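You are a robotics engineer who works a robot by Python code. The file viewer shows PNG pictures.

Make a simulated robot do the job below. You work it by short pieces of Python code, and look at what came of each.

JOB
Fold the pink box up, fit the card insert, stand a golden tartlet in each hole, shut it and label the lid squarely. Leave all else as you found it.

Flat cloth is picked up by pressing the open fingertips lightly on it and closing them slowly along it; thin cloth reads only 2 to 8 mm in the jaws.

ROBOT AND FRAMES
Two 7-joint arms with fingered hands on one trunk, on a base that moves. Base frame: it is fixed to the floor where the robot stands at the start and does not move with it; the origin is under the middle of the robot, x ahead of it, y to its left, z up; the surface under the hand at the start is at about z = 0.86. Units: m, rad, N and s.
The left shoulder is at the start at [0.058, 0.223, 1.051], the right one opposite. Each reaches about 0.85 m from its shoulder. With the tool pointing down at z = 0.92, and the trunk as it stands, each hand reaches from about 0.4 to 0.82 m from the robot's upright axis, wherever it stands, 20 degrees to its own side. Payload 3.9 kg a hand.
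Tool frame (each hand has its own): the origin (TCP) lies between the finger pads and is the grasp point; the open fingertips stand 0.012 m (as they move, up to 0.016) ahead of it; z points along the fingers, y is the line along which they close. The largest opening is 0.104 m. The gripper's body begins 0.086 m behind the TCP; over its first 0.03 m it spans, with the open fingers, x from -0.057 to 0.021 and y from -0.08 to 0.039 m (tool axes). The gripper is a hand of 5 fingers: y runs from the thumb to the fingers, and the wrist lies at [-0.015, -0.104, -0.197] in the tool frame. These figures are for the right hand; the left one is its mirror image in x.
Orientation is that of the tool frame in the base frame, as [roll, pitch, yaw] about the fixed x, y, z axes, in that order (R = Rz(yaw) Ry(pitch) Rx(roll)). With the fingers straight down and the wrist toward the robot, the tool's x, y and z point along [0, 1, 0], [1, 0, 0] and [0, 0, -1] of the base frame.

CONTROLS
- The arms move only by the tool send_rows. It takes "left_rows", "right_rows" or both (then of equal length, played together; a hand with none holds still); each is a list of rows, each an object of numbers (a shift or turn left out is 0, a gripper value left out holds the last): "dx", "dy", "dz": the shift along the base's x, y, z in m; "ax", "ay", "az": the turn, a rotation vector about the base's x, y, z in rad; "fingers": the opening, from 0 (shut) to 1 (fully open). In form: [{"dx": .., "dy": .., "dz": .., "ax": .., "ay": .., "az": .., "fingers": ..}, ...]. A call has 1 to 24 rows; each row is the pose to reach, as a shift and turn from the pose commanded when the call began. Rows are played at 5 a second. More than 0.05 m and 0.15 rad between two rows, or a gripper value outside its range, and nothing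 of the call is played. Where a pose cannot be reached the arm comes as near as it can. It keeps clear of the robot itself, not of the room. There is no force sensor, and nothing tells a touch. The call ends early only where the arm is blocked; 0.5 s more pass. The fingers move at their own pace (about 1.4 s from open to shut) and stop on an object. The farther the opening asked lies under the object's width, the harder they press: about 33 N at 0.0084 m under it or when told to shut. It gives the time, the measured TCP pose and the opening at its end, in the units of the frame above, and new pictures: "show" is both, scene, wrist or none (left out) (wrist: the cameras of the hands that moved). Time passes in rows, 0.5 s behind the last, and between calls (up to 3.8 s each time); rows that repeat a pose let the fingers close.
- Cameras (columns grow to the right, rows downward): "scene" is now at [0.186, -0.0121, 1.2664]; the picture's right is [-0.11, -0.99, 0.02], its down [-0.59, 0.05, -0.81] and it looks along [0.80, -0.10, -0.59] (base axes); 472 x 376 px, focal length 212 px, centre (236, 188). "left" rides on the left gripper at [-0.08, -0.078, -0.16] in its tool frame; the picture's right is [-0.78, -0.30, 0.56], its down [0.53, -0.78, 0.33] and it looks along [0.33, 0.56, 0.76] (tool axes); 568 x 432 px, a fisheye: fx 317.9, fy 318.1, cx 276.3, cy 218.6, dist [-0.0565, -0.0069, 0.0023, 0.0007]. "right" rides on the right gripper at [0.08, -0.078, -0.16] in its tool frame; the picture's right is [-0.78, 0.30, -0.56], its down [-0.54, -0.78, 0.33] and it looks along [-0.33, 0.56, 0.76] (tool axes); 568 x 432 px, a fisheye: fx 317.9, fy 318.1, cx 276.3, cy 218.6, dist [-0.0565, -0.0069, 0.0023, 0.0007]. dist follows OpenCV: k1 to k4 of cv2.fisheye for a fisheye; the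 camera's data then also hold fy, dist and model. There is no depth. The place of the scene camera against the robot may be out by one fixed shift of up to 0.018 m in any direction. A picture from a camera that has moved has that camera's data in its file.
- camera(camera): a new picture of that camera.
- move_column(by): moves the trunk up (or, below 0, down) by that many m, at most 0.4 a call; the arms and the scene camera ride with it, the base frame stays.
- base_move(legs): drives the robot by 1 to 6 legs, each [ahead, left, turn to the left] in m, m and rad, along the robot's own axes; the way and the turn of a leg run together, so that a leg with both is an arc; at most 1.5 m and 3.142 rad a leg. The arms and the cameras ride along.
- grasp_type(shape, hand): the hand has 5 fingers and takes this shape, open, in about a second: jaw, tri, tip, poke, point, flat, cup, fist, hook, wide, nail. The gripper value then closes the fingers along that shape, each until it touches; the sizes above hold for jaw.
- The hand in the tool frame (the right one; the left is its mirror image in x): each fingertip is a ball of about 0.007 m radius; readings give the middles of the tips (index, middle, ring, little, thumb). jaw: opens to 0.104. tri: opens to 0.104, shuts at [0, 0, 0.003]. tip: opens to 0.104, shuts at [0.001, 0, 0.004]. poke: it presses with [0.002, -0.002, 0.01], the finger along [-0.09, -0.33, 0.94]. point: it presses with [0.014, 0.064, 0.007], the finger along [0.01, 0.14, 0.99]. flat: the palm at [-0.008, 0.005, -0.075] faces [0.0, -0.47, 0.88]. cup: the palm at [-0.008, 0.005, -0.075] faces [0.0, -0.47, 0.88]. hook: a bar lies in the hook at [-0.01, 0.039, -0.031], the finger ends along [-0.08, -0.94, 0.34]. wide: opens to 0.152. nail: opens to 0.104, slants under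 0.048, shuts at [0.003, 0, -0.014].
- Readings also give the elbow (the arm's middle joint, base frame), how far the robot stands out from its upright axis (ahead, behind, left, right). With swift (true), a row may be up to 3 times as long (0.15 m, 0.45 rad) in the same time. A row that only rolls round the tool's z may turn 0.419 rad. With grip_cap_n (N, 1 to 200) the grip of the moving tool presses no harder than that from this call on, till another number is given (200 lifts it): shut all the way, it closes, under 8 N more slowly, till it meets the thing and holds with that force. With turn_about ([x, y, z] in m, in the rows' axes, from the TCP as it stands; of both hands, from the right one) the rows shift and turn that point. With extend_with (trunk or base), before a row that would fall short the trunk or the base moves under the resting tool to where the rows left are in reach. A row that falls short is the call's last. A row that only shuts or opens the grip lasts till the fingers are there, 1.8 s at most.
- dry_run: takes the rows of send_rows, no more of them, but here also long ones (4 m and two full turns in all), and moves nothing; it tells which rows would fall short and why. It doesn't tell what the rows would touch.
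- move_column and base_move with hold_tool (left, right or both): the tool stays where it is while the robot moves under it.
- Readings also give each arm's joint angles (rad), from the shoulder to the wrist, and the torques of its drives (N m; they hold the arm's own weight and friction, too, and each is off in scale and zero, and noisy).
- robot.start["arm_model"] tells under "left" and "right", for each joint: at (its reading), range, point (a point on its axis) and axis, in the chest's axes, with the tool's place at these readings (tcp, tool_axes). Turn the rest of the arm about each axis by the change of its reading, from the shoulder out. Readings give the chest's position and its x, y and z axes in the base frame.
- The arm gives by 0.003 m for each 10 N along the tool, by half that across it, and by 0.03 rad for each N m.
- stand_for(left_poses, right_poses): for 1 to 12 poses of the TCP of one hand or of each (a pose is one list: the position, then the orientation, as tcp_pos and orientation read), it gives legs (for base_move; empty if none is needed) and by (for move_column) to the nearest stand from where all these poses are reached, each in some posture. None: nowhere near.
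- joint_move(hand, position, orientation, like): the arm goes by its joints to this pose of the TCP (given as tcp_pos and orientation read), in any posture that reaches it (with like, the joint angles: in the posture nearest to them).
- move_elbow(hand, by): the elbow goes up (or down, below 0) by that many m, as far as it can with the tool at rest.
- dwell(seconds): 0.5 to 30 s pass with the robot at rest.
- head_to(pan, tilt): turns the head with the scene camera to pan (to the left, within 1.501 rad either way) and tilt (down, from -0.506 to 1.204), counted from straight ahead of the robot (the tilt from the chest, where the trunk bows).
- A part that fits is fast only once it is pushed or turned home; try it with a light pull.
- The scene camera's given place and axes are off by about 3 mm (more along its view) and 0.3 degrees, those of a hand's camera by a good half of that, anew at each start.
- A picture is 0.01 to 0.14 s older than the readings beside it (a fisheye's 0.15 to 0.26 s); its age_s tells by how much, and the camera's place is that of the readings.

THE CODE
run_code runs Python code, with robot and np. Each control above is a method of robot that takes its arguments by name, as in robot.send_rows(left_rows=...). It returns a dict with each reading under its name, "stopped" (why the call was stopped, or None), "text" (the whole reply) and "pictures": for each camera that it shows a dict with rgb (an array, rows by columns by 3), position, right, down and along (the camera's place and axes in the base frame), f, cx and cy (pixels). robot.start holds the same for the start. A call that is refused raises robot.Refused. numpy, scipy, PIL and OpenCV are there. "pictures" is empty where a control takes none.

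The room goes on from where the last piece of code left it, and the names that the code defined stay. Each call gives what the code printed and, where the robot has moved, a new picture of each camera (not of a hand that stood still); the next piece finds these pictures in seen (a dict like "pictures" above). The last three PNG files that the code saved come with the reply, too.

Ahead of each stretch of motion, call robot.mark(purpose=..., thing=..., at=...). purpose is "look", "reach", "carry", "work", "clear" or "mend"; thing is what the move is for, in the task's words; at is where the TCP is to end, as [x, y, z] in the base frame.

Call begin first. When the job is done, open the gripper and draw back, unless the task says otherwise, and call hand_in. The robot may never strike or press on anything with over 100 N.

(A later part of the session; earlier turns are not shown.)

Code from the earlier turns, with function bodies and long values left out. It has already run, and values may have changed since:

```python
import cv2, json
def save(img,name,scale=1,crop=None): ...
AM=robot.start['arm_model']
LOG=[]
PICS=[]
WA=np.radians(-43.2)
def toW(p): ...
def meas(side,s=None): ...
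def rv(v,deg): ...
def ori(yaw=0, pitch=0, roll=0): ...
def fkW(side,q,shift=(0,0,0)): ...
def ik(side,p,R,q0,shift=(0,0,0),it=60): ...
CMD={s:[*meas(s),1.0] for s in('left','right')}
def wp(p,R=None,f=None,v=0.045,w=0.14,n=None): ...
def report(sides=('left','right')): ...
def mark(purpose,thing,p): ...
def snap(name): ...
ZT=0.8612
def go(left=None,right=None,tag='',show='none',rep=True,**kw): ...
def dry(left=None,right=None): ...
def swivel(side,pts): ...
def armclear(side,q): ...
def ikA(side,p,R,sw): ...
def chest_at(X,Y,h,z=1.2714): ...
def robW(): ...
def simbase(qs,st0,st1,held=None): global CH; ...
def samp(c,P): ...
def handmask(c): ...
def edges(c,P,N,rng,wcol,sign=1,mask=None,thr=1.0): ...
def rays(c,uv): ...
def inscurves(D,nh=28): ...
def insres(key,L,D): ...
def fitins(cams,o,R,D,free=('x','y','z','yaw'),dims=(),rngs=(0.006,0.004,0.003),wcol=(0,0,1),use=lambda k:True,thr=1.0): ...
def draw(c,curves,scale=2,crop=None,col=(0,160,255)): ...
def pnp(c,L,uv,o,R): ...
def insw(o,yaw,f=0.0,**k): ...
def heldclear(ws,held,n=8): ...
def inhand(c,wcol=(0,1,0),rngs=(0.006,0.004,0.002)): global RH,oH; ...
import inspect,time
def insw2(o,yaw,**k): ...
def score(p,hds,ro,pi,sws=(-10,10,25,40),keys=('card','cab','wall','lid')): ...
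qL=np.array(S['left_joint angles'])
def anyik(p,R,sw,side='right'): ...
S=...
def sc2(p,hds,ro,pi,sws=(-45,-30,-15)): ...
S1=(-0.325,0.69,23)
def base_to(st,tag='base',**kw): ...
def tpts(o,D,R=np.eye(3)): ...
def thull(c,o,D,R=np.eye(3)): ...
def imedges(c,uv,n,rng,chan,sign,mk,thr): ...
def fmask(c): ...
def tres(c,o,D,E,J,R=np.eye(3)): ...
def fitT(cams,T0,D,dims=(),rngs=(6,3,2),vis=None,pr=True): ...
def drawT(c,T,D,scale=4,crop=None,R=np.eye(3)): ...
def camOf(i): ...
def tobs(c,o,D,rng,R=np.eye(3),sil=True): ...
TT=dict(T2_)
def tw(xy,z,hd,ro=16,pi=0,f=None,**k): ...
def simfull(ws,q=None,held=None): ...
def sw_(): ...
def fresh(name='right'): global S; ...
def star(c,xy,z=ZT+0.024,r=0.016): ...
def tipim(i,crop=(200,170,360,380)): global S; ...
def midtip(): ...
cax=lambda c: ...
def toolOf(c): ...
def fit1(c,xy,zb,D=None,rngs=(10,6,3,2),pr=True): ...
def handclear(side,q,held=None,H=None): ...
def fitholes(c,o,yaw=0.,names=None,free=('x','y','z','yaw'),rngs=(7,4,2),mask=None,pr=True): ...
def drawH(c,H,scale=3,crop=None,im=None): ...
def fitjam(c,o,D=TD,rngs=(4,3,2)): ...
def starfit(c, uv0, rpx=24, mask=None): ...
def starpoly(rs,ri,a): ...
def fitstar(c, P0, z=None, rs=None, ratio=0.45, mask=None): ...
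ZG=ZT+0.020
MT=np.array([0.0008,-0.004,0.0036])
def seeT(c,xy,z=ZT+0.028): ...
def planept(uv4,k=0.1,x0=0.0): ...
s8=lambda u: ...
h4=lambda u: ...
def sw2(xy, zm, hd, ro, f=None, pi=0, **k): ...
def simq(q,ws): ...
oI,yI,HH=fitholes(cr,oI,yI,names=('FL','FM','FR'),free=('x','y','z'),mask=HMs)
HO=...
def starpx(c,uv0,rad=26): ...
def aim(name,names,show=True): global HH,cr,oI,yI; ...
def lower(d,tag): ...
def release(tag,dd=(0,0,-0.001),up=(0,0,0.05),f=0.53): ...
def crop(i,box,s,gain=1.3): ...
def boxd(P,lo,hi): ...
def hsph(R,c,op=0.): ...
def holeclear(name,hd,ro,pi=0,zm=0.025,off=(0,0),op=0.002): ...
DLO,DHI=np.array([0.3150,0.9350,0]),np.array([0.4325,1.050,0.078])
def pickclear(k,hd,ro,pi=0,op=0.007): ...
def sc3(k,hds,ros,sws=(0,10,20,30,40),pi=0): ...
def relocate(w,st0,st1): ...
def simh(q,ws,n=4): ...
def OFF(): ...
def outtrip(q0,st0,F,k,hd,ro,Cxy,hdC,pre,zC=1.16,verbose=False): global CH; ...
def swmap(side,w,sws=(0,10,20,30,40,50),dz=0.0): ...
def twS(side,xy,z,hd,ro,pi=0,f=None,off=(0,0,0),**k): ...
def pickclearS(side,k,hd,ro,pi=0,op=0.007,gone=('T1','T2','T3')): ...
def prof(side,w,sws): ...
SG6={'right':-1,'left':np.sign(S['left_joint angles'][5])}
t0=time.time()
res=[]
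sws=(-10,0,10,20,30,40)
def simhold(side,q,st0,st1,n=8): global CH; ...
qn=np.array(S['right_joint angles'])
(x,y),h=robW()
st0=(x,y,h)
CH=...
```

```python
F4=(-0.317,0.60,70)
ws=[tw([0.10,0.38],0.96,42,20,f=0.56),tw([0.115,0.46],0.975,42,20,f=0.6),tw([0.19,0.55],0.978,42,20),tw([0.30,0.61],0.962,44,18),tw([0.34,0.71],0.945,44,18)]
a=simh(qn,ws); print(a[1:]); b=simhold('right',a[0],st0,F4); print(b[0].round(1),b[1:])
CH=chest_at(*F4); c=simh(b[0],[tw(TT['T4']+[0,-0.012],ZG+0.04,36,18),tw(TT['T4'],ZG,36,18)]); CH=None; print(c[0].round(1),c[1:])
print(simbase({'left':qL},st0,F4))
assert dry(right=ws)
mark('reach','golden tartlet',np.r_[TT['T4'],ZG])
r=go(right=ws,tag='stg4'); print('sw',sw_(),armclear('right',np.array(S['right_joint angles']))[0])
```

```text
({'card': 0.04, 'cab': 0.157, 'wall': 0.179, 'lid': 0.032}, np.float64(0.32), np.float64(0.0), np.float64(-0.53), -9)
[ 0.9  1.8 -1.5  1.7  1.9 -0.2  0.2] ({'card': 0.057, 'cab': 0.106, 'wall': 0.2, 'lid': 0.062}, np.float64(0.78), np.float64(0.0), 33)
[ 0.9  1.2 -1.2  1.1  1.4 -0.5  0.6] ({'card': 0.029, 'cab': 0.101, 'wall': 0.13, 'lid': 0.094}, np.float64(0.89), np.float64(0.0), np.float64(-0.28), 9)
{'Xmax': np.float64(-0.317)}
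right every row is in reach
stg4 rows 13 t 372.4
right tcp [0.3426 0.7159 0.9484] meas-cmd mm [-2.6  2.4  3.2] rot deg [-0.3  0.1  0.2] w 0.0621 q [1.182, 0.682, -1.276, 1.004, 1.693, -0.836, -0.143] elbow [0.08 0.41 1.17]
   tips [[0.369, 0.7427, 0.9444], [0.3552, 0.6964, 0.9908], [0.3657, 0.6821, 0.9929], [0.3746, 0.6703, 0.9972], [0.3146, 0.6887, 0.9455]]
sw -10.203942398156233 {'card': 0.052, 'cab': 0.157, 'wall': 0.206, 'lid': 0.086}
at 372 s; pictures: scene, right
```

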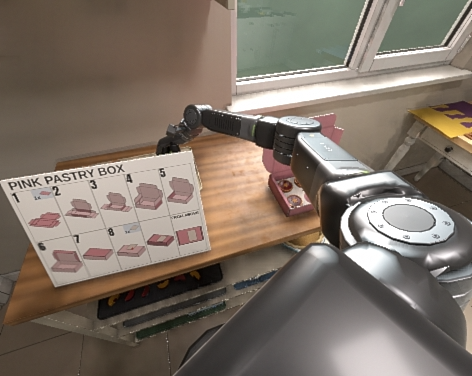

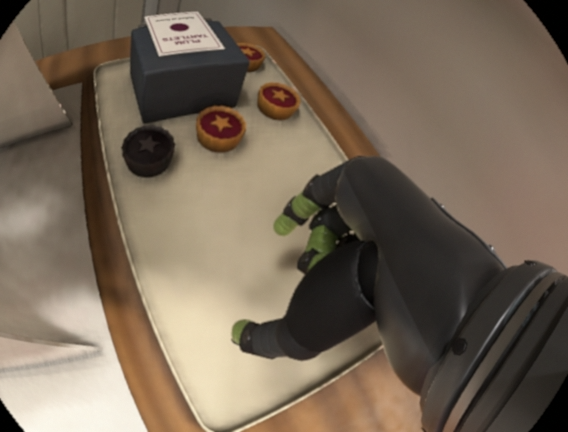

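```python
p,R=meas('right'); w=wp(p,R); (x,y),h=robW(); st0=(x,y,h); okk=True
for t in(0.33,0.66,1):
    CH=chest_at(*(np.array(st0)*(1-t)+np.array(F4)*t)); cl=[min(armclear('right',ikA('right',p,R,sw)[0][1])[0].values()) for sw in(-60,-45,-30,-10,10,30,45)]; print(cl); okk&=min(cl[1:])>0.015
CH=None
if okk:
    r=base_to(F4,'toF4',hold_tool='right'); print(r['text'][:300]); report(['right']); print('sw',sw_(),armclear('right',np.array(S['right_joint angles']))[0],S['t'])
```

```text
[0.054, 0.054, 0.049, 0.054, 0.054, 0.054, 0.054]
[0.054, 0.041, 0.033, 0.037, 0.054, 0.054, 0.054]
[0.054, 0.038, 0.028, 0.03, 0.054, 0.054, 0.054]
robot [-0.3207  0.5996] 69.21228389893938
t: 379.2
left_tcp_pos: [0.796, 0.7607, 1.1615]
left_orientation: [3.136, -0.009, 1.423]
left_width: 0.0398
left_shape: hook
left_fingertips: [[-0.0082, 0.0334, -0.0162], [0.0102, 0.0372, -0.0106], [0.0283, 0.0309, -0.0148], [0.0474, 0.0218, -0.0297], [-0.0491, 0.0473, -0.042]]
left_joint angles: [1.
right tcp [0.3449 0.7103 0.9494] meas-cmd mm [-3.5 -0.1  3.2] rot deg [-0.3 -0.1  0.2] w 0.0621 q [0.777, 1.805, -1.435, 1.693, 1.923, -0.218, 0.199] elbow [0.19 0.38 1.31]
   tips [[0.3714, 0.7369, 0.9455], [0.3572, 0.6908, 0.9918], [0.3676, 0.6763, 0.9939], [0.3765, 0.6645, 0.9983], [0.3167, 0.6833, 0.9465]]
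sw 33.76109862507718 {'card': 0.054, 'cab': 0.106, 'wall': 0.204, 'lid': 0.107} 379.2
at 379 s; pictures: scene, right, left
```

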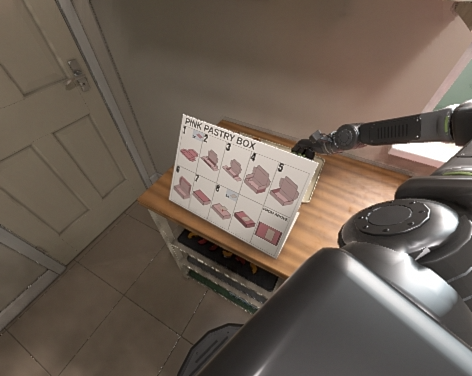

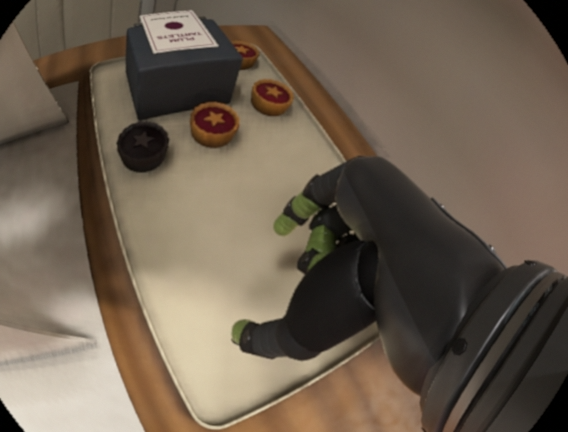

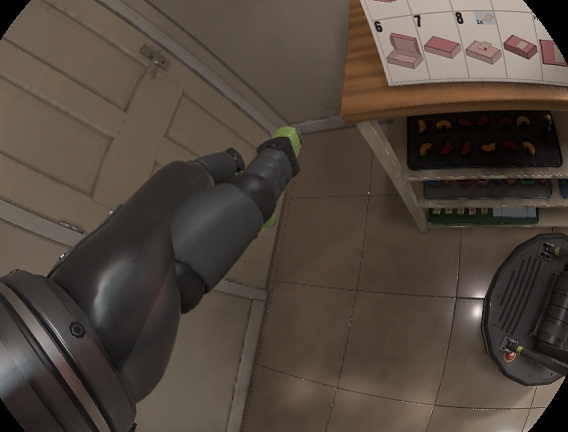

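```python
qn=np.array(S['right_joint angles']); cr=snap('right'); P,m=seeT(cr,TT['T4'])
def OFF(): return np.array([0.002,0.001,-0.003])
best_=None
for hd,ro in((36,18),(36,22),(38,22),(35,26),(38,26)):
    ws=[tw([0.37,0.80],0.94,40,(18+ro)/2,f=0.63),tw(TT['T4']+[0,-0.008],ZG+0.04,hd,ro),tw(TT['T4'],ZG,hd,ro)]
    c=simh(qn,ws); print(hd,ro,pickclearS('right','T4',hd,ro),c[0].round(1),c[1:])
```

```text
star [0.393  0.8949 0.028 ] rs 14.30 d 0.345 mad 0.14 n 40 mid [0.3413 0.7088 0.0836]
36 18 0.0075 [ 0.8  1.1 -1.1  1.1  1.3 -0.5  0.6] ({'card': 0.028, 'cab': 0.1, 'wall': 0.129, 'lid': 0.087}, np.float64(0.82), np.float64(0.0), np.float64(-0.25), 5)
36 22 0.008 [ 0.8  1.2 -1.2  1.   1.5 -0.4  0.5] ({'card': 0.032, 'cab': 0.1, 'wall': 0.126, 'lid': 0.087}, np.float64(0.82), np.float64(0.0), np.float64(-0.25), 7)
38 22 0.0066 [ 0.8  1.1 -1.1  1.   1.6 -0.5  0.4] ({'card': 0.031, 'cab': 0.1, 'wall': 0.125, 'lid': 0.087}, np.float64(0.82), np.float64(0.0), np.float64(-0.25), 7)
35 26 0.0093 [ 0.8  1.2 -1.2  1.   1.7 -0.4  0.4] ({'card': 0.035, 'cab': 0.101, 'wall': 0.125, 'lid': 0.088}, np.float64(0.82), np.float64(0.0), np.float64(-0.25), 9)
38 26 0.0071 [ 0.8  1.1 -1.2  1.   1.8 -0.4  0.2] ({'card': 0.033, 'cab': 0.101, 'wall': 0.122, 'lid': 0.088}, np.float64(0.82), np.float64(0.0), np.float64(-0.25), 8)
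at 379 s; pictures: none, as the robot has not moved
```

```python
ws=[tw([0.37,0.80],0.94,40,21,f=0.63),tw(TT['T4']+[0,-0.006],ZG+0.035,35,24)]
r=go(right=ws,tag='hovT4'); print('sw',sw_(),armclear('right',np.array(S['right_joint angles']))[0])
cr=snap('right'); P,m=seeT(cr,TT['T4']); d=np.r_[P[:2],ZG]-m; print(d); save(cr,'a.png',2)
```

```text
hovT4 rows 6 t 381.7
right tcp [0.3943 0.8889 0.9148] meas-cmd mm [-5.3 -1.6 -1.4] rot deg [-0.2 -0.3  0.3] w 0.0652 q [0.829, 1.258, -1.159, 1.189, 1.47, -0.461, 0.642] elbow [0.22 0.51 1.2 ]
   tips [[0.4252, 0.9124, 0.9108], [0.4059, 0.8642, 0.9547], [0.4141, 0.8483, 0.955], [0.4213, 0.835, 0.9578], [0.3608, 0.8665, 0.9119]]
sw 8.179599263390275 {'card': 0.051, 'cab': 0.136, 'wall': 0.157, 'lid': 0.098}
star [0.3914 0.8951 0.028 ] rs 13.28 d 0.218 mad 0.13 n 40 mid [0.3896 0.8899 0.0503]
[ 0.0018  0.0052 -0.0303]
at 382 s; pictures: scene, right, a.png
```

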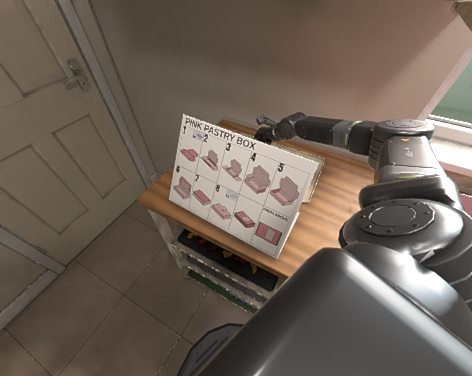

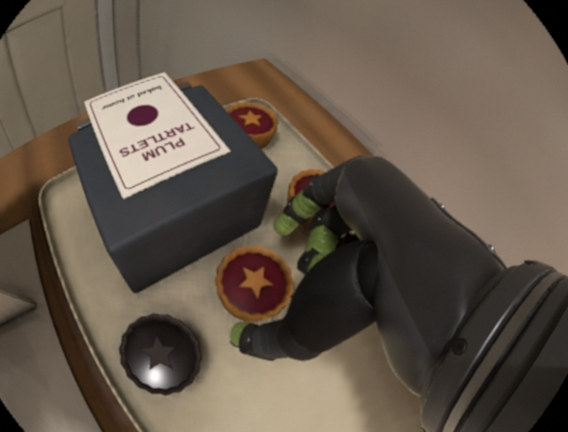

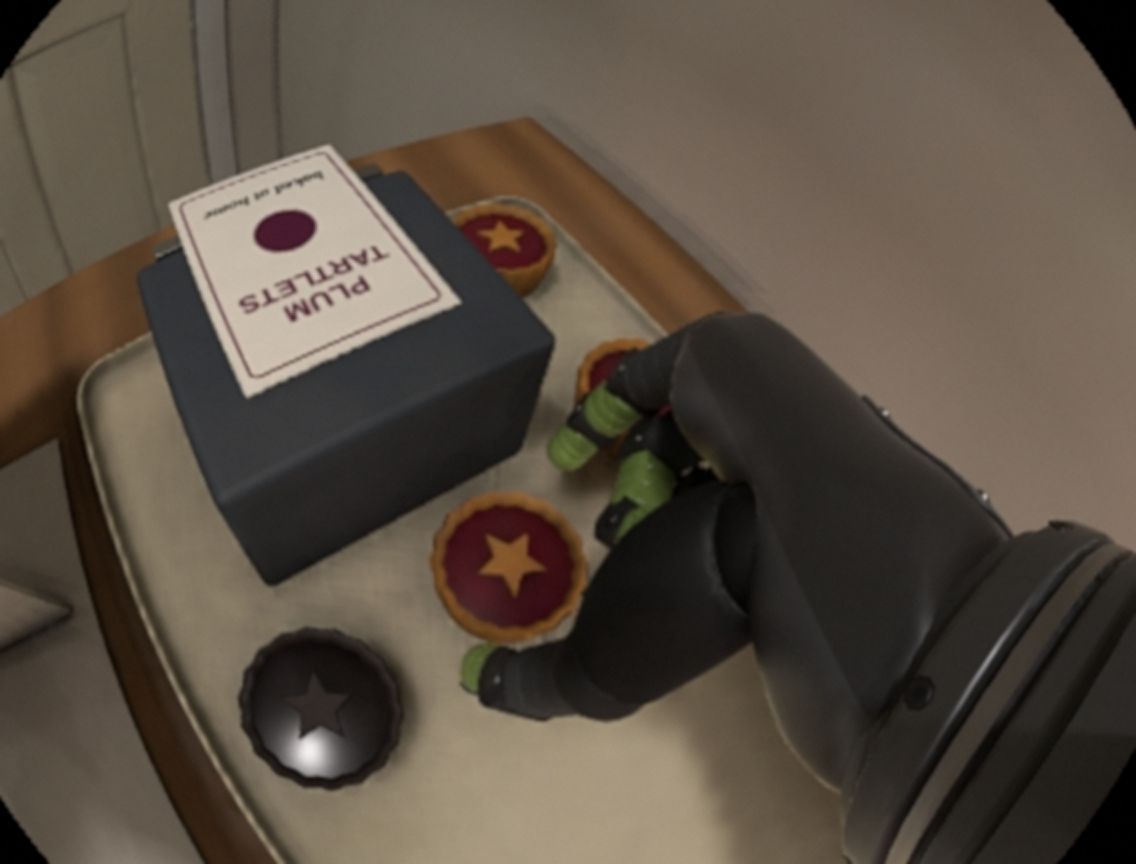

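```python
c0=CMD['right']; r=go(right=[wp(c0[0]+d*[1,1,0.45],n=1),wp(c0[0]+d+[0,0,-0.001],n=1)],tag='atT4')
cr=snap('right'); P,m=seeT(cr,TT['T4']); d=np.r_[P[:2],ZG]-m; print(d,d@rv([0,0,1],35),armclear('right',np.array(S['right_joint angles']))[0])
if np.linalg.norm(d[:2])<0.006 and abs(d[2])<0.005:
    c0=CMD['right']; p1=c0[0]+d*0.8
    r=go(right=([wp(p1,n=1)] if np.linalg.norm(d)>0.0025 else [])+[wp(p1 if np.linalg.norm(d)>0.0025 else c0[0],f=0.0,n=1)],tag='gripT4',grip_cap_n=4)
    cr=snap('right'); P,m=seeT(cr,TT['T4']); p,R=toolOf(cr); sH=(P-p)@R; print(sH.round(4))
save(cr,'a.png',4,(160,150,400,400))
```

```text
atT4 rows 2 t 382.7
right tcp [0.3963 0.898  0.8862] meas-cmd mm [-5.1  2.3  1.3] rot deg [-0.1 -0.2  0.3] w 0.0652 q [0.798, 1.185, -1.15, 1.091, 1.513, -0.424, 0.565] elbow [0.21 0.53 1.18]
   tips [[0.4272, 0.9215, 0.8823], [0.408, 0.8732, 0.926], [0.4162, 0.8573, 0.9263], [0.4234, 0.844, 0.9291], [0.3628, 0.8755, 0.8833]]
star [0.3911 0.894  0.028 ] rs 13.16 d 0.188 mad 0.16 n 40 mid [0.3918 0.8965 0.0207]
[-0.0007 -0.0025 -0.0007] [-0.002  -0.0016 -0.0007] {'card': 0.037, 'cab': 0.151, 'wall': 0.155, 'lid': 0.095}
gripT4 rows 2 t 384.1
right tcp [0.3958 0.8945 0.8855] meas-cmd mm [-4.9  0.8  1.2] rot deg [-0.2 -0.3  0.3] w 0.0492 q [0.792, 1.192, -1.15, 1.096, 1.515, -0.419, 0.565] elbow [0.21 0.53 1.18]
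   tips [[0.4192, 0.9128, 0.8822], [0.4091, 0.8689, 0.9285], [0.4163, 0.852, 0.9295], [0.4232, 0.8418, 0.93], [0.367, 0.8757, 0.8826]]
star [0.3911 0.8952 0.028 ] rs 13.29 d 0.189 mad 0.12 n 40 mid [0.3924 0.8944 0.0218]
[ 0.0046 -0.0046 -0.0015]
at 384 s; pictures: scene, right, a.png
```

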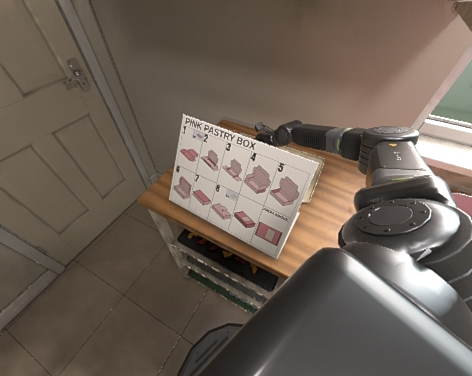

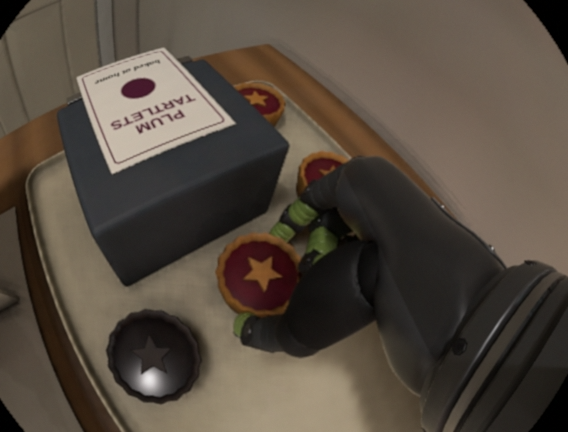

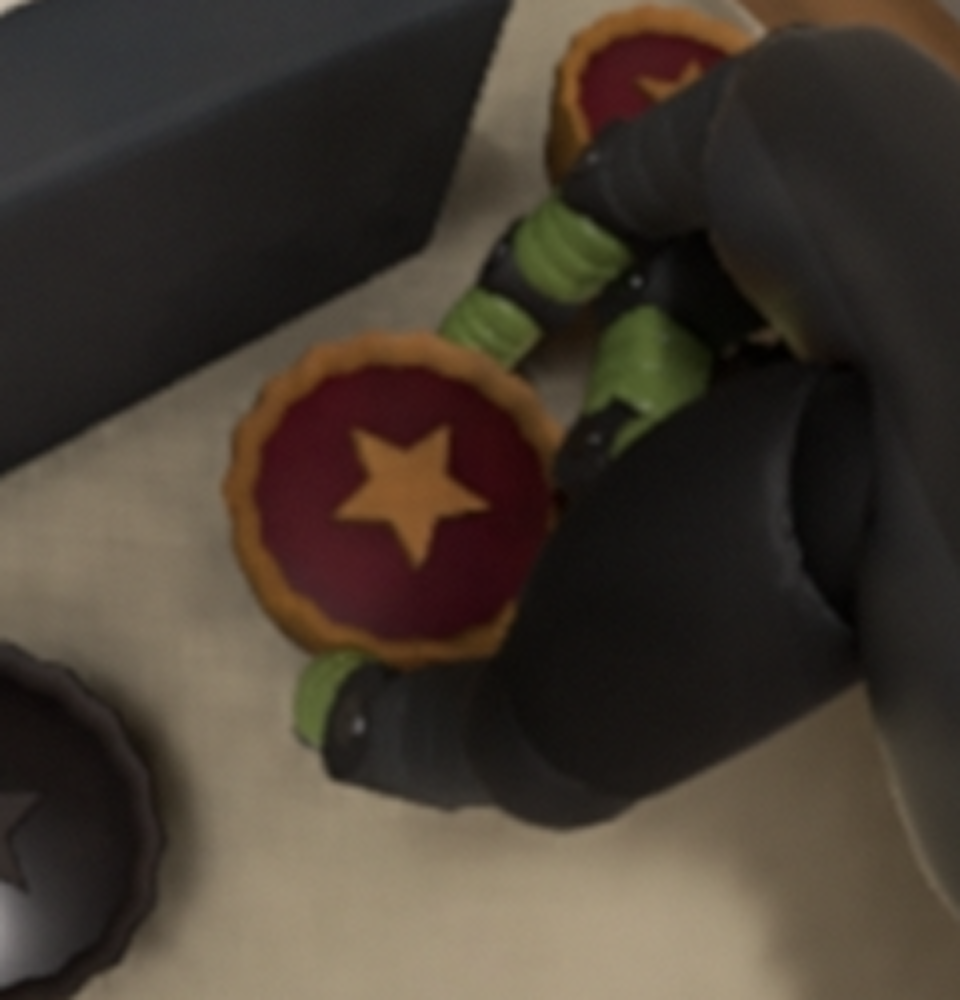

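```python
qn=np.array(S['right_joint angles']); c0=CMD['right']; (x,y),h=robW(); st0=(x,y,h)
ws=[wp(c0[0]+[0,-0.004,0.035],c0[1],n=2),tw([0.375,0.81],0.94,40,24),tw([0.345,0.73],0.945,44,24)]
a=simh(qn,ws); print(a[0].round(1),a[1:])
for SPl in (S1,(-0.325,0.66,26)):
    b=simhold('right',a[0],st0,SPl); print(b[0].round(1),b[1:]); CH=chest_at(*SPl)
    w2=[tw([0.30,0.62],0.962,44,24),tw([0.19,0.55],0.98,42,24),tw([0.11,0.46],0.975,42,24),tw([0.095,0.35],0.955,40,24),sw2(HO['FM'],ZT+0.078,40,24),sw2(HO['FM'],ZT+0.025,40,24)]
    c=simh(b[0],w2); CH=None; print(c[0].round(1),c[1:])
print(holeclear('FM',40,24),holeclear('FM',45,24))
```

```text
[ 0.7  1.7 -1.4  1.6  2.5 -0.2 -0.3] ({'card': 0.042, 'cab': 0.097, 'wall': 0.125, 'lid': 0.084}, np.float64(0.38), np.float64(0.0), np.float64(-0.25), 34)
[ 1.1  0.6 -1.   0.8  1.6 -1.  -0.3] ({'card': 0.065, 'cab': 0.123, 'wall': 0.194, 'lid': 0.047}, np.float64(0.69), np.float64(0.0), -24)
[ 1.8  1.7 -2.5  1.3  2.7 -0.9 -1.3] ({'card': 0.054, 'cab': 0.161, 'wall': 0.183, 'lid': 0.025}, np.float64(0.09), np.float64(0.0), np.float64(-0.5), 34)
[ 1.1  0.6 -1.   0.9  1.6 -0.9 -0.2] ({'card': 0.069, 'cab': 0.122, 'wall': 0.194, 'lid': 0.042}, np.float64(0.7), np.float64(0.0), -23)
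[ 1.7  1.9 -2.4  1.4  2.6 -0.9 -1.2] ({'card': 0.054, 'cab': 0.161, 'wall': 0.183, 'lid': 0.022}, np.float64(0.17), np.float64(0.0), np.float64(-0.42), 30)
{'F': (0.0035, 9)} {'F': (0.0062, 8)}
at 384 s; pictures: none, as the robot has not moved
```

```python
print([(hd,holeclear('FM',hd,24)) for hd in(-60,-50,-40,30,35)])
for SPl in ((-0.325,0.62,26),(-0.325,0.60,32),(-0.325,0.64,22),(-0.325,0.58,26),(-0.325,0.56,32)):
    b=simhold('right',a[0],st0,SPl); print(SPl,b[0].round(1),b[1:]); CH=chest_at(*SPl)
    for hd in(37,):
        w2=[tw([0.30,0.62],0.965,44,22),tw([0.19,0.555],0.985,40,22),tw([0.11,0.46],0.98,35,22),tw([0.095,0.35],0.955,35,22),sw2(HO['FM'],ZT+0.078,hd,22),sw2(HO['FM'],ZT+0.025,hd,22)]
        c=simh(b[0],w2); print('    ',c[0].round(1),c[1:])
    CH=None
```

```text
[(-60, {'F': (-0.0053, 22)}), (-50, {'F': (-0.0056, 23)}), (-40, {'F': (-0.0079, 10)}), (30, {'F': (-0.0018, 9)}), (35, {'F': (0.0008, 9)})]
(-0.325, 0.62, 26) [ 1.1  0.5 -1.   0.8  1.6 -0.9 -0.2] ({'card': 0.069, 'cab': 0.123, 'wall': 0.194, 'lid': 0.034}, np.float64(0.74), np.float64(0.0), -25)
     [ 1.6  1.9 -2.3  1.6  2.6 -0.7 -1.1] ({'card': 0.05, 'cab': 0.156, 'wall': 0.184, 'lid': 0.023}, np.float64(0.27), np.float64(0.0), np.float64(-0.29), 30)
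(-0.325, 0.6, 32) [ 1.1  0.6 -1.   0.9  1.5 -0.9 -0. ] ({'card': 0.069, 'cab': 0.12, 'wall': 0.194, 'lid': 0.032}, np.float64(0.71), np.float64(0.0), -22)
     [ 1.6  2.  -2.3  1.7  2.5 -0.6 -1.1] ({'card': 0.05, 'cab': 0.156, 'wall': 0.184, 'lid': 0.016}, np.float64(0.28), np.float64(0.0), np.float64(-0.16), 31)
(-0.325, 0.64, 22) [ 1.1  0.4 -1.   0.7  1.6 -0.9 -0.3] ({'card': 0.066, 'cab': 0.125, 'wall': 0.194, 'lid': 0.038}, np.float64(0.64), np.float64(0.0), -27)
     [ 1.6  1.8 -2.3  1.5  2.6 -0.7 -1.2] ({'card': 0.05, 'cab': 0.156, 'wall': 0.184, 'lid': 0.028}, np.float64(0.22), np.float64(0.0), np.float64(-0.37), 32)
(-0.325, 0.58, 26) [ 1.2  0.4 -1.   0.6  1.5 -0.9 -0.2] ({'card': 0.069, 'cab': 0.124, 'wall': 0.194, 'lid': 0.029}, np.float64(0.61), np.float64(0.0), -28)
     [ 1.5  1.8 -2.2  1.7  2.6 -0.5 -1. ] ({'card': 0.05, 'cab': 0.156, 'wall': 0.184, 'lid': 0.017}, np.float64(0.3), np.float64(0.0), np.float64(-0.26), 32)
(-0.325, 0.56, 32) [ 1.1  0.5 -1.   0.8  1.5 -0.9 -0. ] ({'card': 0.069, 'cab': 0.121, 'wall': 0.194, 'lid': 0.025}, np.float64(0.75), np.float64(0.0), -25)
     [-0.3  1.9 -1.   1.8  0.9  0.6  0.9] ({'card': 0.05, 'cab': 0.156, 'wall': 0.184, 'lid': 0.009}, np.float64(0.25), np.float64(0.0), np.float64(0.69), 77)
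at 384 s; pictures: none, as the robot has not moved
```

```python
SPl=(-0.325,0.64,22)
assert dry(right=ws)
mark('carry','golden tartlet',sw2(HO['FM'],ZT+0.025,40,24)['p'])
r=go(right=ws,tag='liftT4'); qn=np.array(S['right_joint angles']); print('sw',sw_()); assert S['right_width']>0.044
b=simhold('right',qn,st0,SPl); print(b[0].round(1),b[1:]); assert min(b[1].values())>0.025 and b[3]<0.002 and b[0][5]<-0.3
def base_hold(st,side,tag):
    off=(CMD[side][0]-meas(side)[0],CMD[side][1]@meas(side)[1].T); r=base_to(st,tag,hold_tool=side)
    p,R=meas(side); CMD[side][0]=p+off[0]; CMD[side][1]=off[1]@R; return r
r=base_hold(SPl,'right','toSPl'); report(['right']); print('sw',sw_())
def OFF(): return np.array([0.003,0.0,-0.003])
w2=[tw([0.30,0.62],0.965,44,23),tw([0.19,0.555],0.985,40,22),tw([0.11,0.46],0.98,36,22),tw([0.095,0.35],0.955,36,22),sw2(HO['FM'],ZT+0.078,40,23),sw2(HO['FM'],ZT+0.052,40,23),sw2(HO['FM'],ZT+0.025,40,23)]
c=simh(np.array(S['right_joint angles']),w2); print(c[0].round(1),c[1:]); dry(right=w2)
```

```text
right every row is in reach
liftT4 rows 6 t 386.0
right tcp [0.3466 0.7296 0.9491] meas-cmd mm [-4.8 -2.6  4.1] rot deg [-0.  -0.4  0.3] w 0.0487 q [0.803, 1.754, -1.452, 1.611, 2.391, -0.244, -0.215] elbow [0.19 0.39 1.3 ]
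   tips [[0.3668, 0.7513, 0.9458], [0.3651, 0.705, 0.9959], [0.3758, 0.6909, 0.9956], [0.3847, 0.6819, 0.9969], [0.3212, 0.7062, 0.9466]]
sw 32.7672932586537
[ 1.2  0.4 -1.1  0.8  1.6 -0.9 -0.2] ({'card': 0.064, 'cab': 0.125, 'wall': 0.2, 'lid': 0.042}, np.float64(0.73), np.float64(0.0), -23)
robot [-0.3192  0.6405] 21.313012226002556
right tcp [0.3502 0.7196 0.9493] meas-cmd mm [-4.8 -2.6  4.1] rot deg [-0.  -0.4  0.3] w 0.049 q [1.173, 0.457, -1.15, 0.77, 1.688, -0.895, -0.197] elbow [0.08 0.42 1.16]
   tips [[0.3709, 0.7408, 0.9459], [0.3684, 0.6947, 0.9961], [0.3783, 0.6795, 0.9971], [0.3874, 0.6711, 0.997], [0.323, 0.6975, 0.9469]]
sw -19.95619151430442
[ 1.6  1.7 -2.3  1.5  2.7 -0.8 -1.2] ({'card': 0.056, 'cab': 0.157, 'wall': 0.182, 'lid': 0.025}, np.float64(0.18), np.float64(0.0), np.float64(-0.42), 33)
right every row is in reach
at 393 s; pictures: scene, right, left
```

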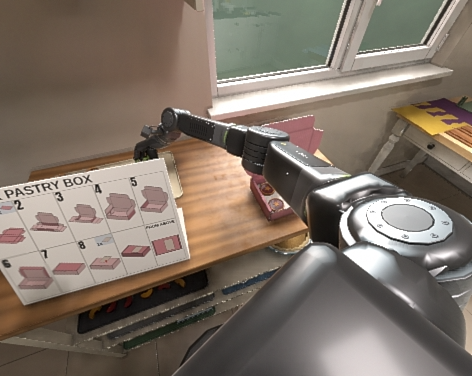

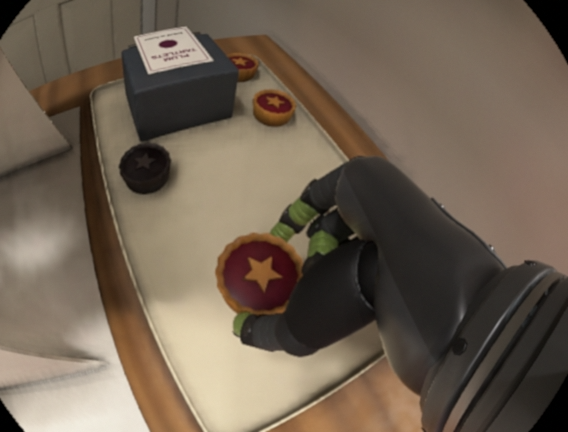

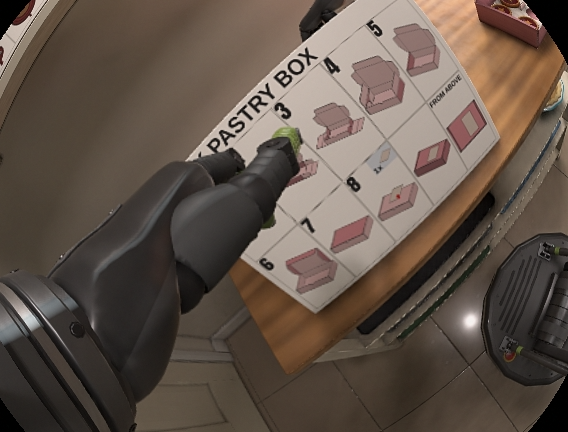

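```python
r=go(right=w2[:-1],tag='hovFM'); print('sw',sw_())
d=aim('FM',('FM','FR','BR')); print(d)
```

```text
hovFM rows 16 t 397.0
right tcp [0.1091 0.2563 0.9175] meas-cmd mm [-5.8 -4.3  4.3] rot deg [-0.1 -0.1  0.2] w 0.0489 q [1.075, 1.754, -1.789, 1.541, 2.738, -0.771, -1.211] elbow [-0.15  0.12  1.29]
   tips [[0.1308, 0.2766, 0.9141], [0.1255, 0.2312, 0.9647], [0.1347, 0.2155, 0.9661], [0.1434, 0.2067, 0.9662], [0.083, 0.2359, 0.9146]]
sw 35.25783264464776
insert [0.1454 0.2597 0.0099] yaw 0.0 {'FM': 4, 'FR': 33, 'BR': 8} mad 0.19
star px [261.9 272.2] in hand [ 0.0045 -0.0049 -0.0015] to hole [ 0.0044  0.0022 -0.0491] mid [0.1049 0.257  0.0529] above card 0.0430
[ 0.0044  0.0022 -0.0305]
at 397 s; pictures: scene, right, a.png
```

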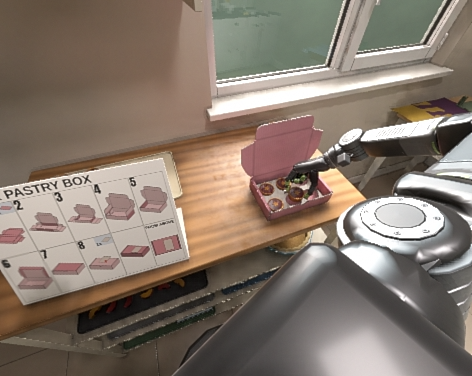

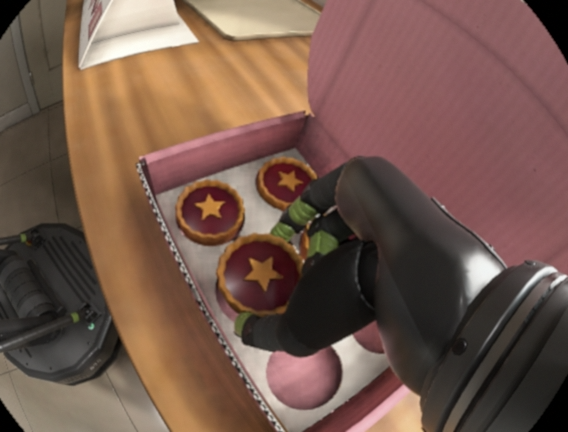

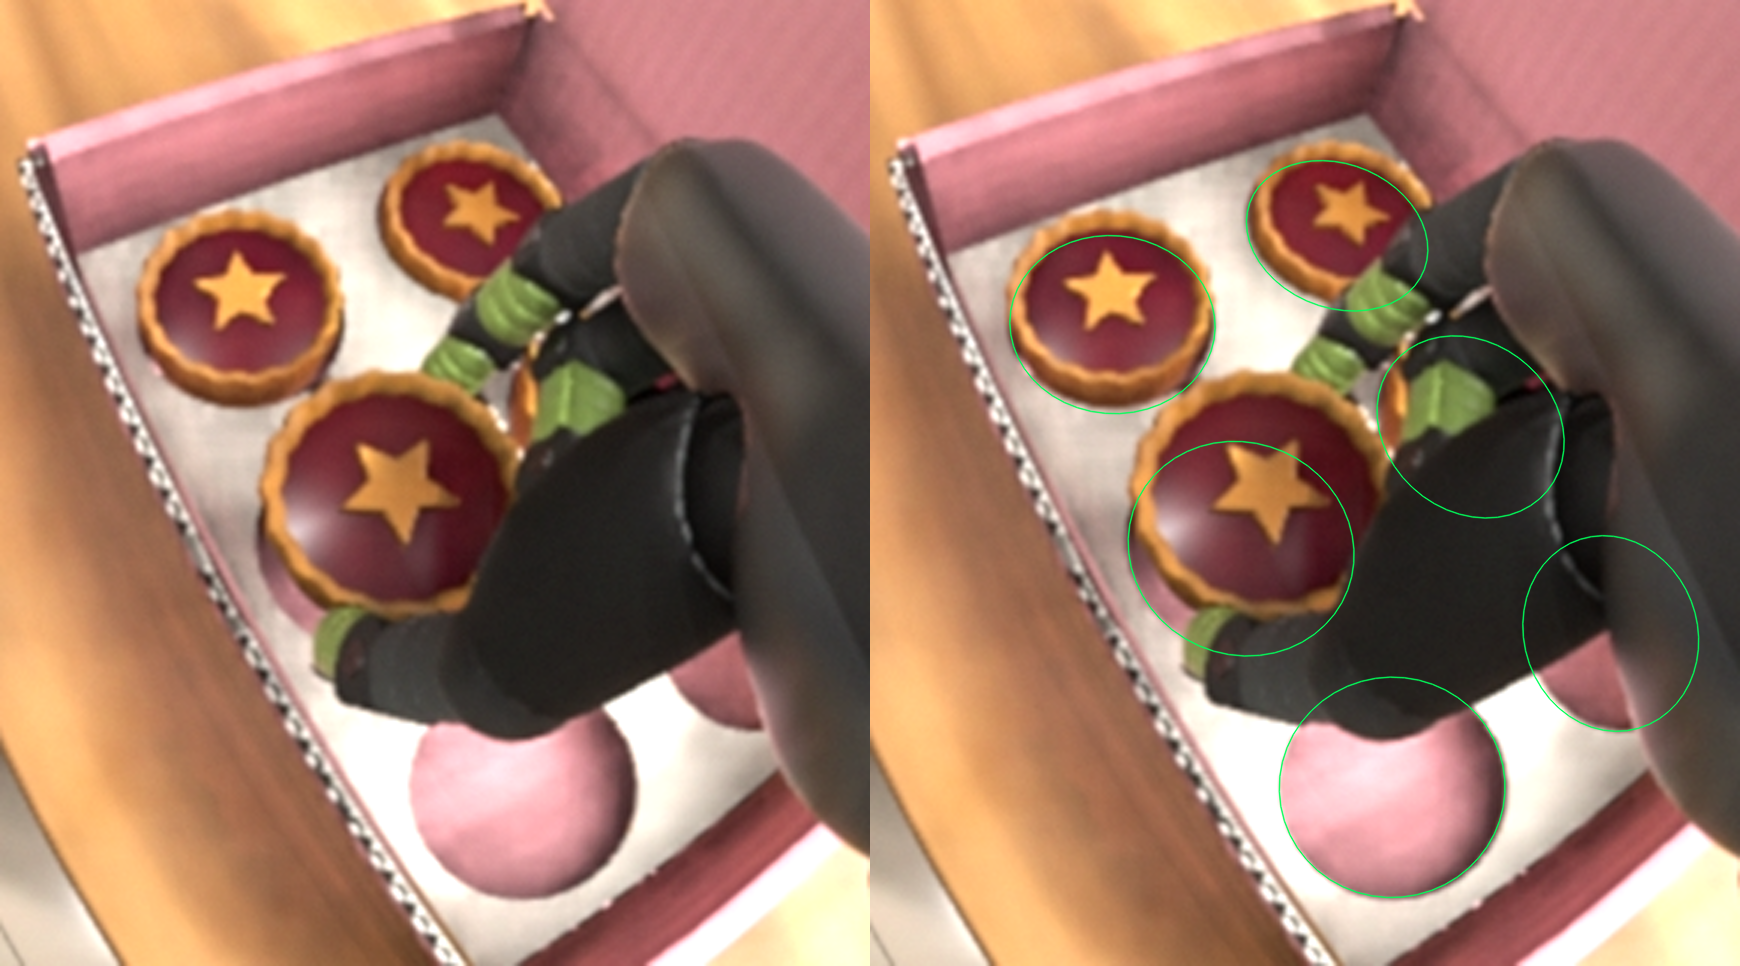

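```python
o2,y2,H2=fitholes(cr,np.r_[oI[:2],ZT+0.0118],0.,names=('FM','FR','BR'),free=('x','y'))
print(H2['FM']-HH['FM']); d=d+np.r_[(H2['FM']-HH['FM'])[:2]*0.5,0.0012]; IC=oI[:2].copy()
c0=CMD['right']; assert dry(right=[wp(c0[0]+d,c0[1])])
r=lower(d,'inFM'); d=aim('FM',('FM','FR','BR')); print(d)
```

```text
insert [0.145  0.2602 0.0118] yaw 0.0 {'FR': 33, 'BR': 8} mad 0.27
[-0.0004  0.0005  0.0019]
right every row is in reach
inFM rows 3 t 398.0
right tcp [0.1134 0.2573 0.8902] meas-cmd mm [-5.7 -5.8  6.3] rot deg [-0.1 -0.1  0.2] w 0.0489 q [1.068, 1.682, -1.857, 1.475, 2.831, -0.744, -1.307] elbow [-0.13  0.13  1.28]
   tips [[0.135, 0.2775, 0.8868], [0.1298, 0.2322, 0.9374], [0.139, 0.2165, 0.9388], [0.1477, 0.2078, 0.9389], [0.0873, 0.2369, 0.8874]]
insert [0.1394 0.2608 0.0076] yaw 5.3 {'FR': 34, 'BR': 4} mad 0.15
star px [262.  272.2] in hand [ 0.0044 -0.0048 -0.0015] to hole [-0.0068 -0.0001 -0.0235] mid [0.1101 0.2569 0.0249] above card 0.0173
[-0.0068 -0.0001 -0.0048]
at 398 s; pictures: scene, right, a.png
```

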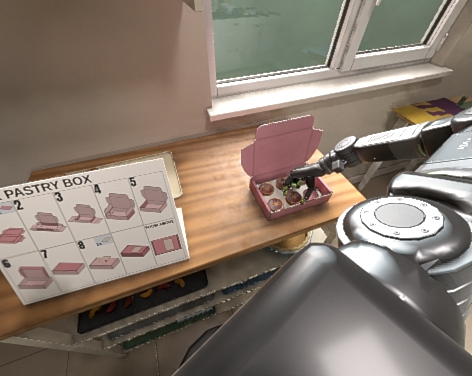

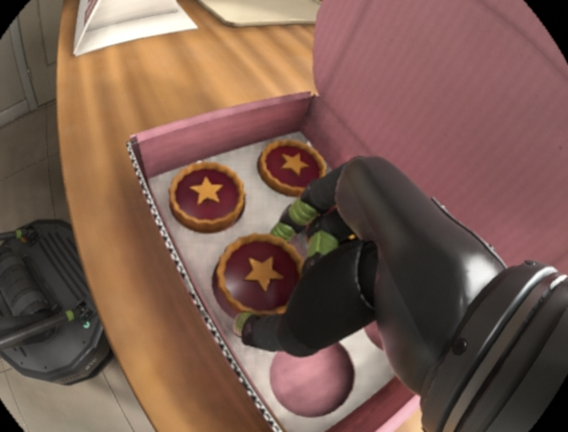

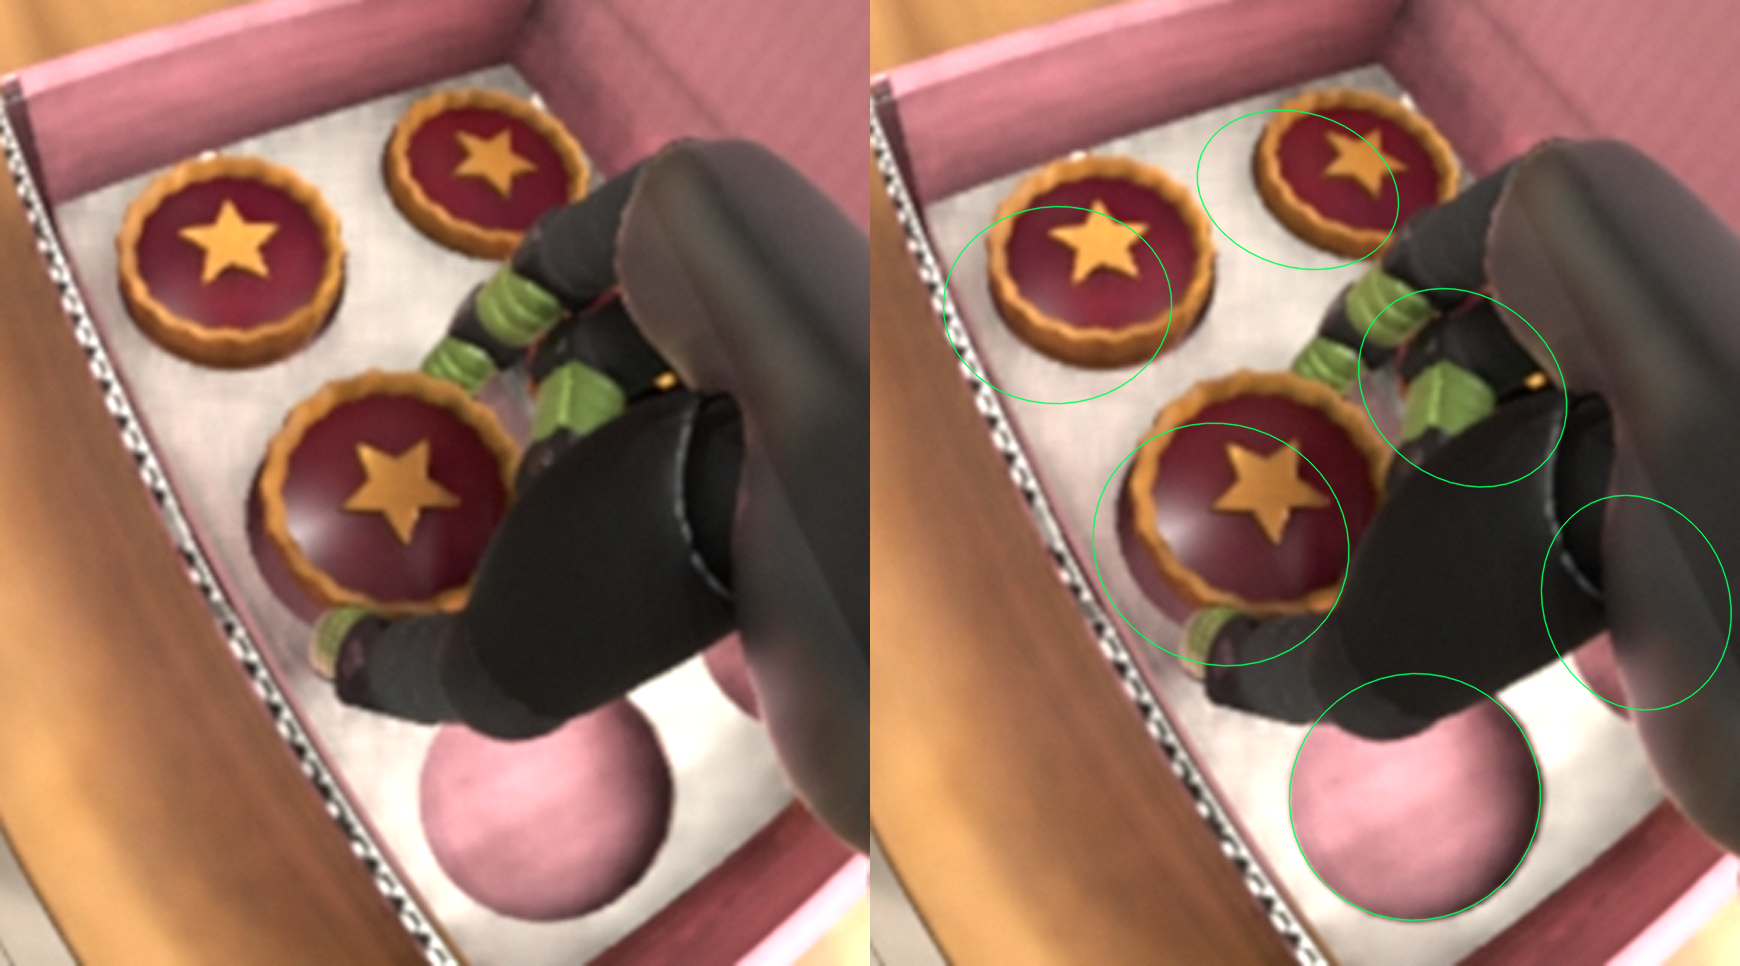

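```python
oI,yI,HH=fitholes(cr,np.r_[IC,ZT+0.0112],0.2,names=('FM','FR','BR'),free=('x','y'),rngs=(6,4,2))
p,R=toolOf(cr); e=HH['FM']-(p+R@np.array([0.0044,-0.0048,-0.0015])); print(e)
if np.linalg.norm(e[:2])<0.003:
    r=release('relFM',(0,0,-0.0005)); cr=snap('right'); save(cr,'a.png',2)
```

```text
insert [0.1453 0.2586 0.0112] yaw 0.2 {'FR': 34, 'BR': 4} mad 0.38
[-0.0011  0.0011 -0.0198]
relFM rows 4 t 399.8
right tcp [0.1118 0.259  0.9354] meas-cmd mm [-7.3 -4.1  2. ] rot deg [ 0.  -0.3  0.3] w 0.0559 q [1.07, 1.78, -1.731, 1.571, 2.693, -0.791, -1.15] elbow [-0.15  0.12  1.29]
   tips [[0.1365, 0.2827, 0.9319], [0.1266, 0.2354, 0.9756], [0.135, 0.2201, 0.9783], [0.1459, 0.2104, 0.9814], [0.0837, 0.2365, 0.9323]]
at 400 s; pictures: scene, right, a.png
```

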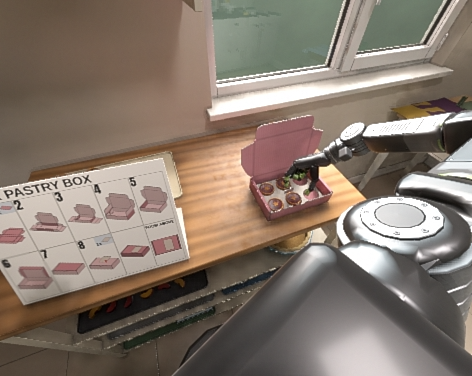

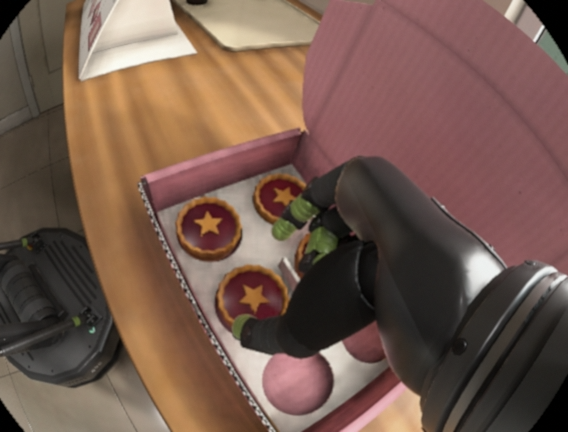

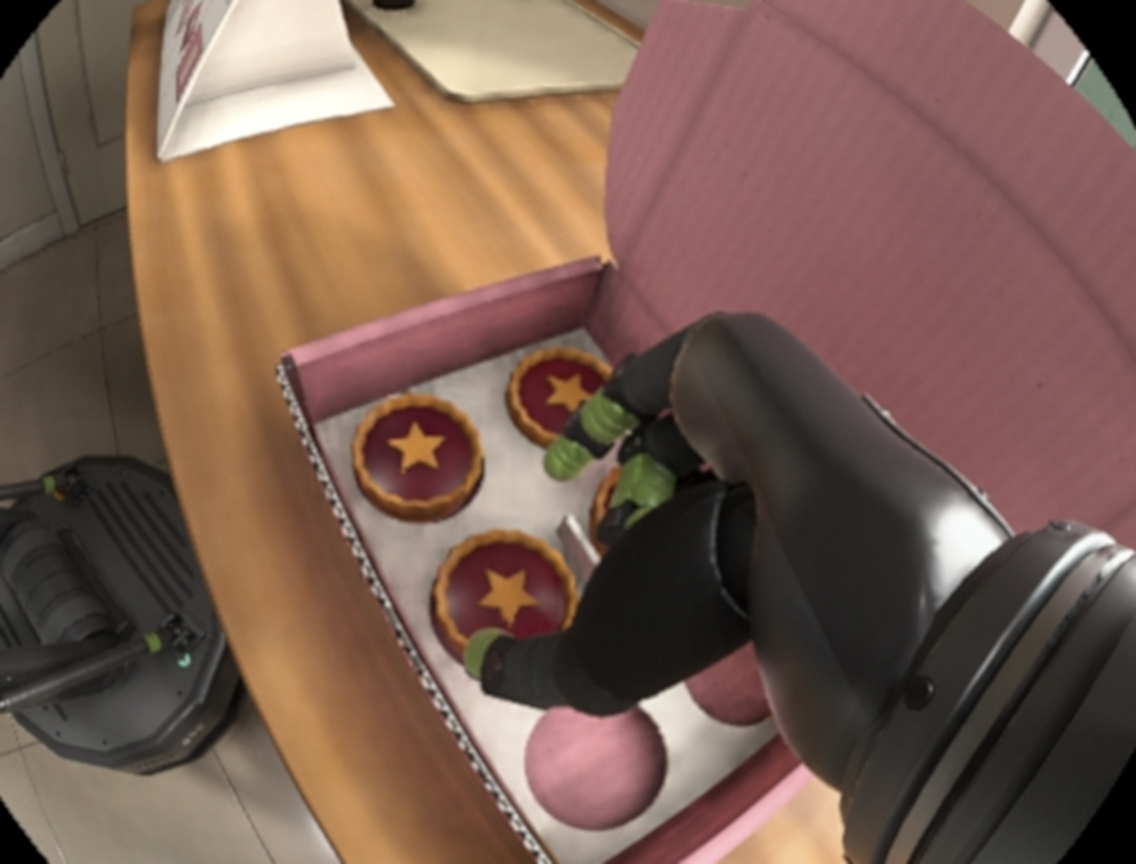

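```python
print(toW([0,0,0]),np.degrees(WA))
sc=[(i,PICS[i][0],PICS[i][3]['t'],np.round(PICS[i][3]['robot x, y, heading'],2).tolist()) for i in range(len(PICS)) if PICS[i][1]=='scene' and PICS[i][0]!='snap']; print(sc)
print([ (t,np.round(toW([*s['robot x, y, heading'][:2],0])[:2],2).tolist(),round(np.degrees(s['robot x, y, heading'][2]-WA))) for t,s in LOG if t.startswith(('base','toS','toF','col'))])
st=robot.start['pictures']; cl=snap('left')
save(np.hstack([cv2.resize(st['scene']['rgb'],(542,432)),st['left']['rgb'],st['right']['rgb']]),'a.png')
i4=[i for i in range(len(PICS)) if PICS[i][0]=='toF4'][0]; save(PICS[i4][2]['rgb'],'b.png',2)
```

```text
[-0.4237 -0.07    0.    ] -43.2
[(0, 'base1', 5.0, [0.2, 0.17, -0.75]), (1, 'head1', 6.2, [0.2, 0.17, -0.75]), (3, 'base2', 33.2, [0.12, 0.08, -0.75]), (124, 'base3', 193.6, [0.29, 0.27, -0.76]), (158, 'toL', 235.7, [0.29, 0.27, -0.76]), (230, 'toSN', 290.4, [0.58, 0.46, -0.12]), (234, 'head', 295.3, [0.58, 0.46, -0.12]), (241, 'toSP', 307.1, [0.55, 0.46, -0.76]), (253, 'toS1', 317.1, [0.59, 0.49, -0.35]), (274, 'toS3', 355.7, [0.57, 0.45, -0.04]), (278, 'toS1b', 362.1, [0.59, 0.49, -0.34]), (282, 'toF4', 379.2, [0.53, 0.42, 0.45]), (287, 'toSPl', 393.3, [0.56, 0.45, -0.38])]
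[('col', [-0.42, -0.07], 43), ('base1', [-0.4, 0.19], 0), ('col2', [-0.4, 0.19], 0), ('base2', [-0.39, 0.07], 0), ('base3', [-0.4, 0.33], 0), ('col2', [-0.4, 0.33], 0), ('toSN', [-0.32, 0.66], 36), ('toSP', [-0.34, 0.64], -1), ('toS1', [-0.33, 0.69], 23), ('toS3', [-0.32, 0.65], 41), ('toS1b', [-0.33, 0.69], 23), ('toF4', [-0.32, 0.6], 69), ('toSPl', [-0.32, 0.64], 21)]
at 400 s; pictures: a.png, b.png
```

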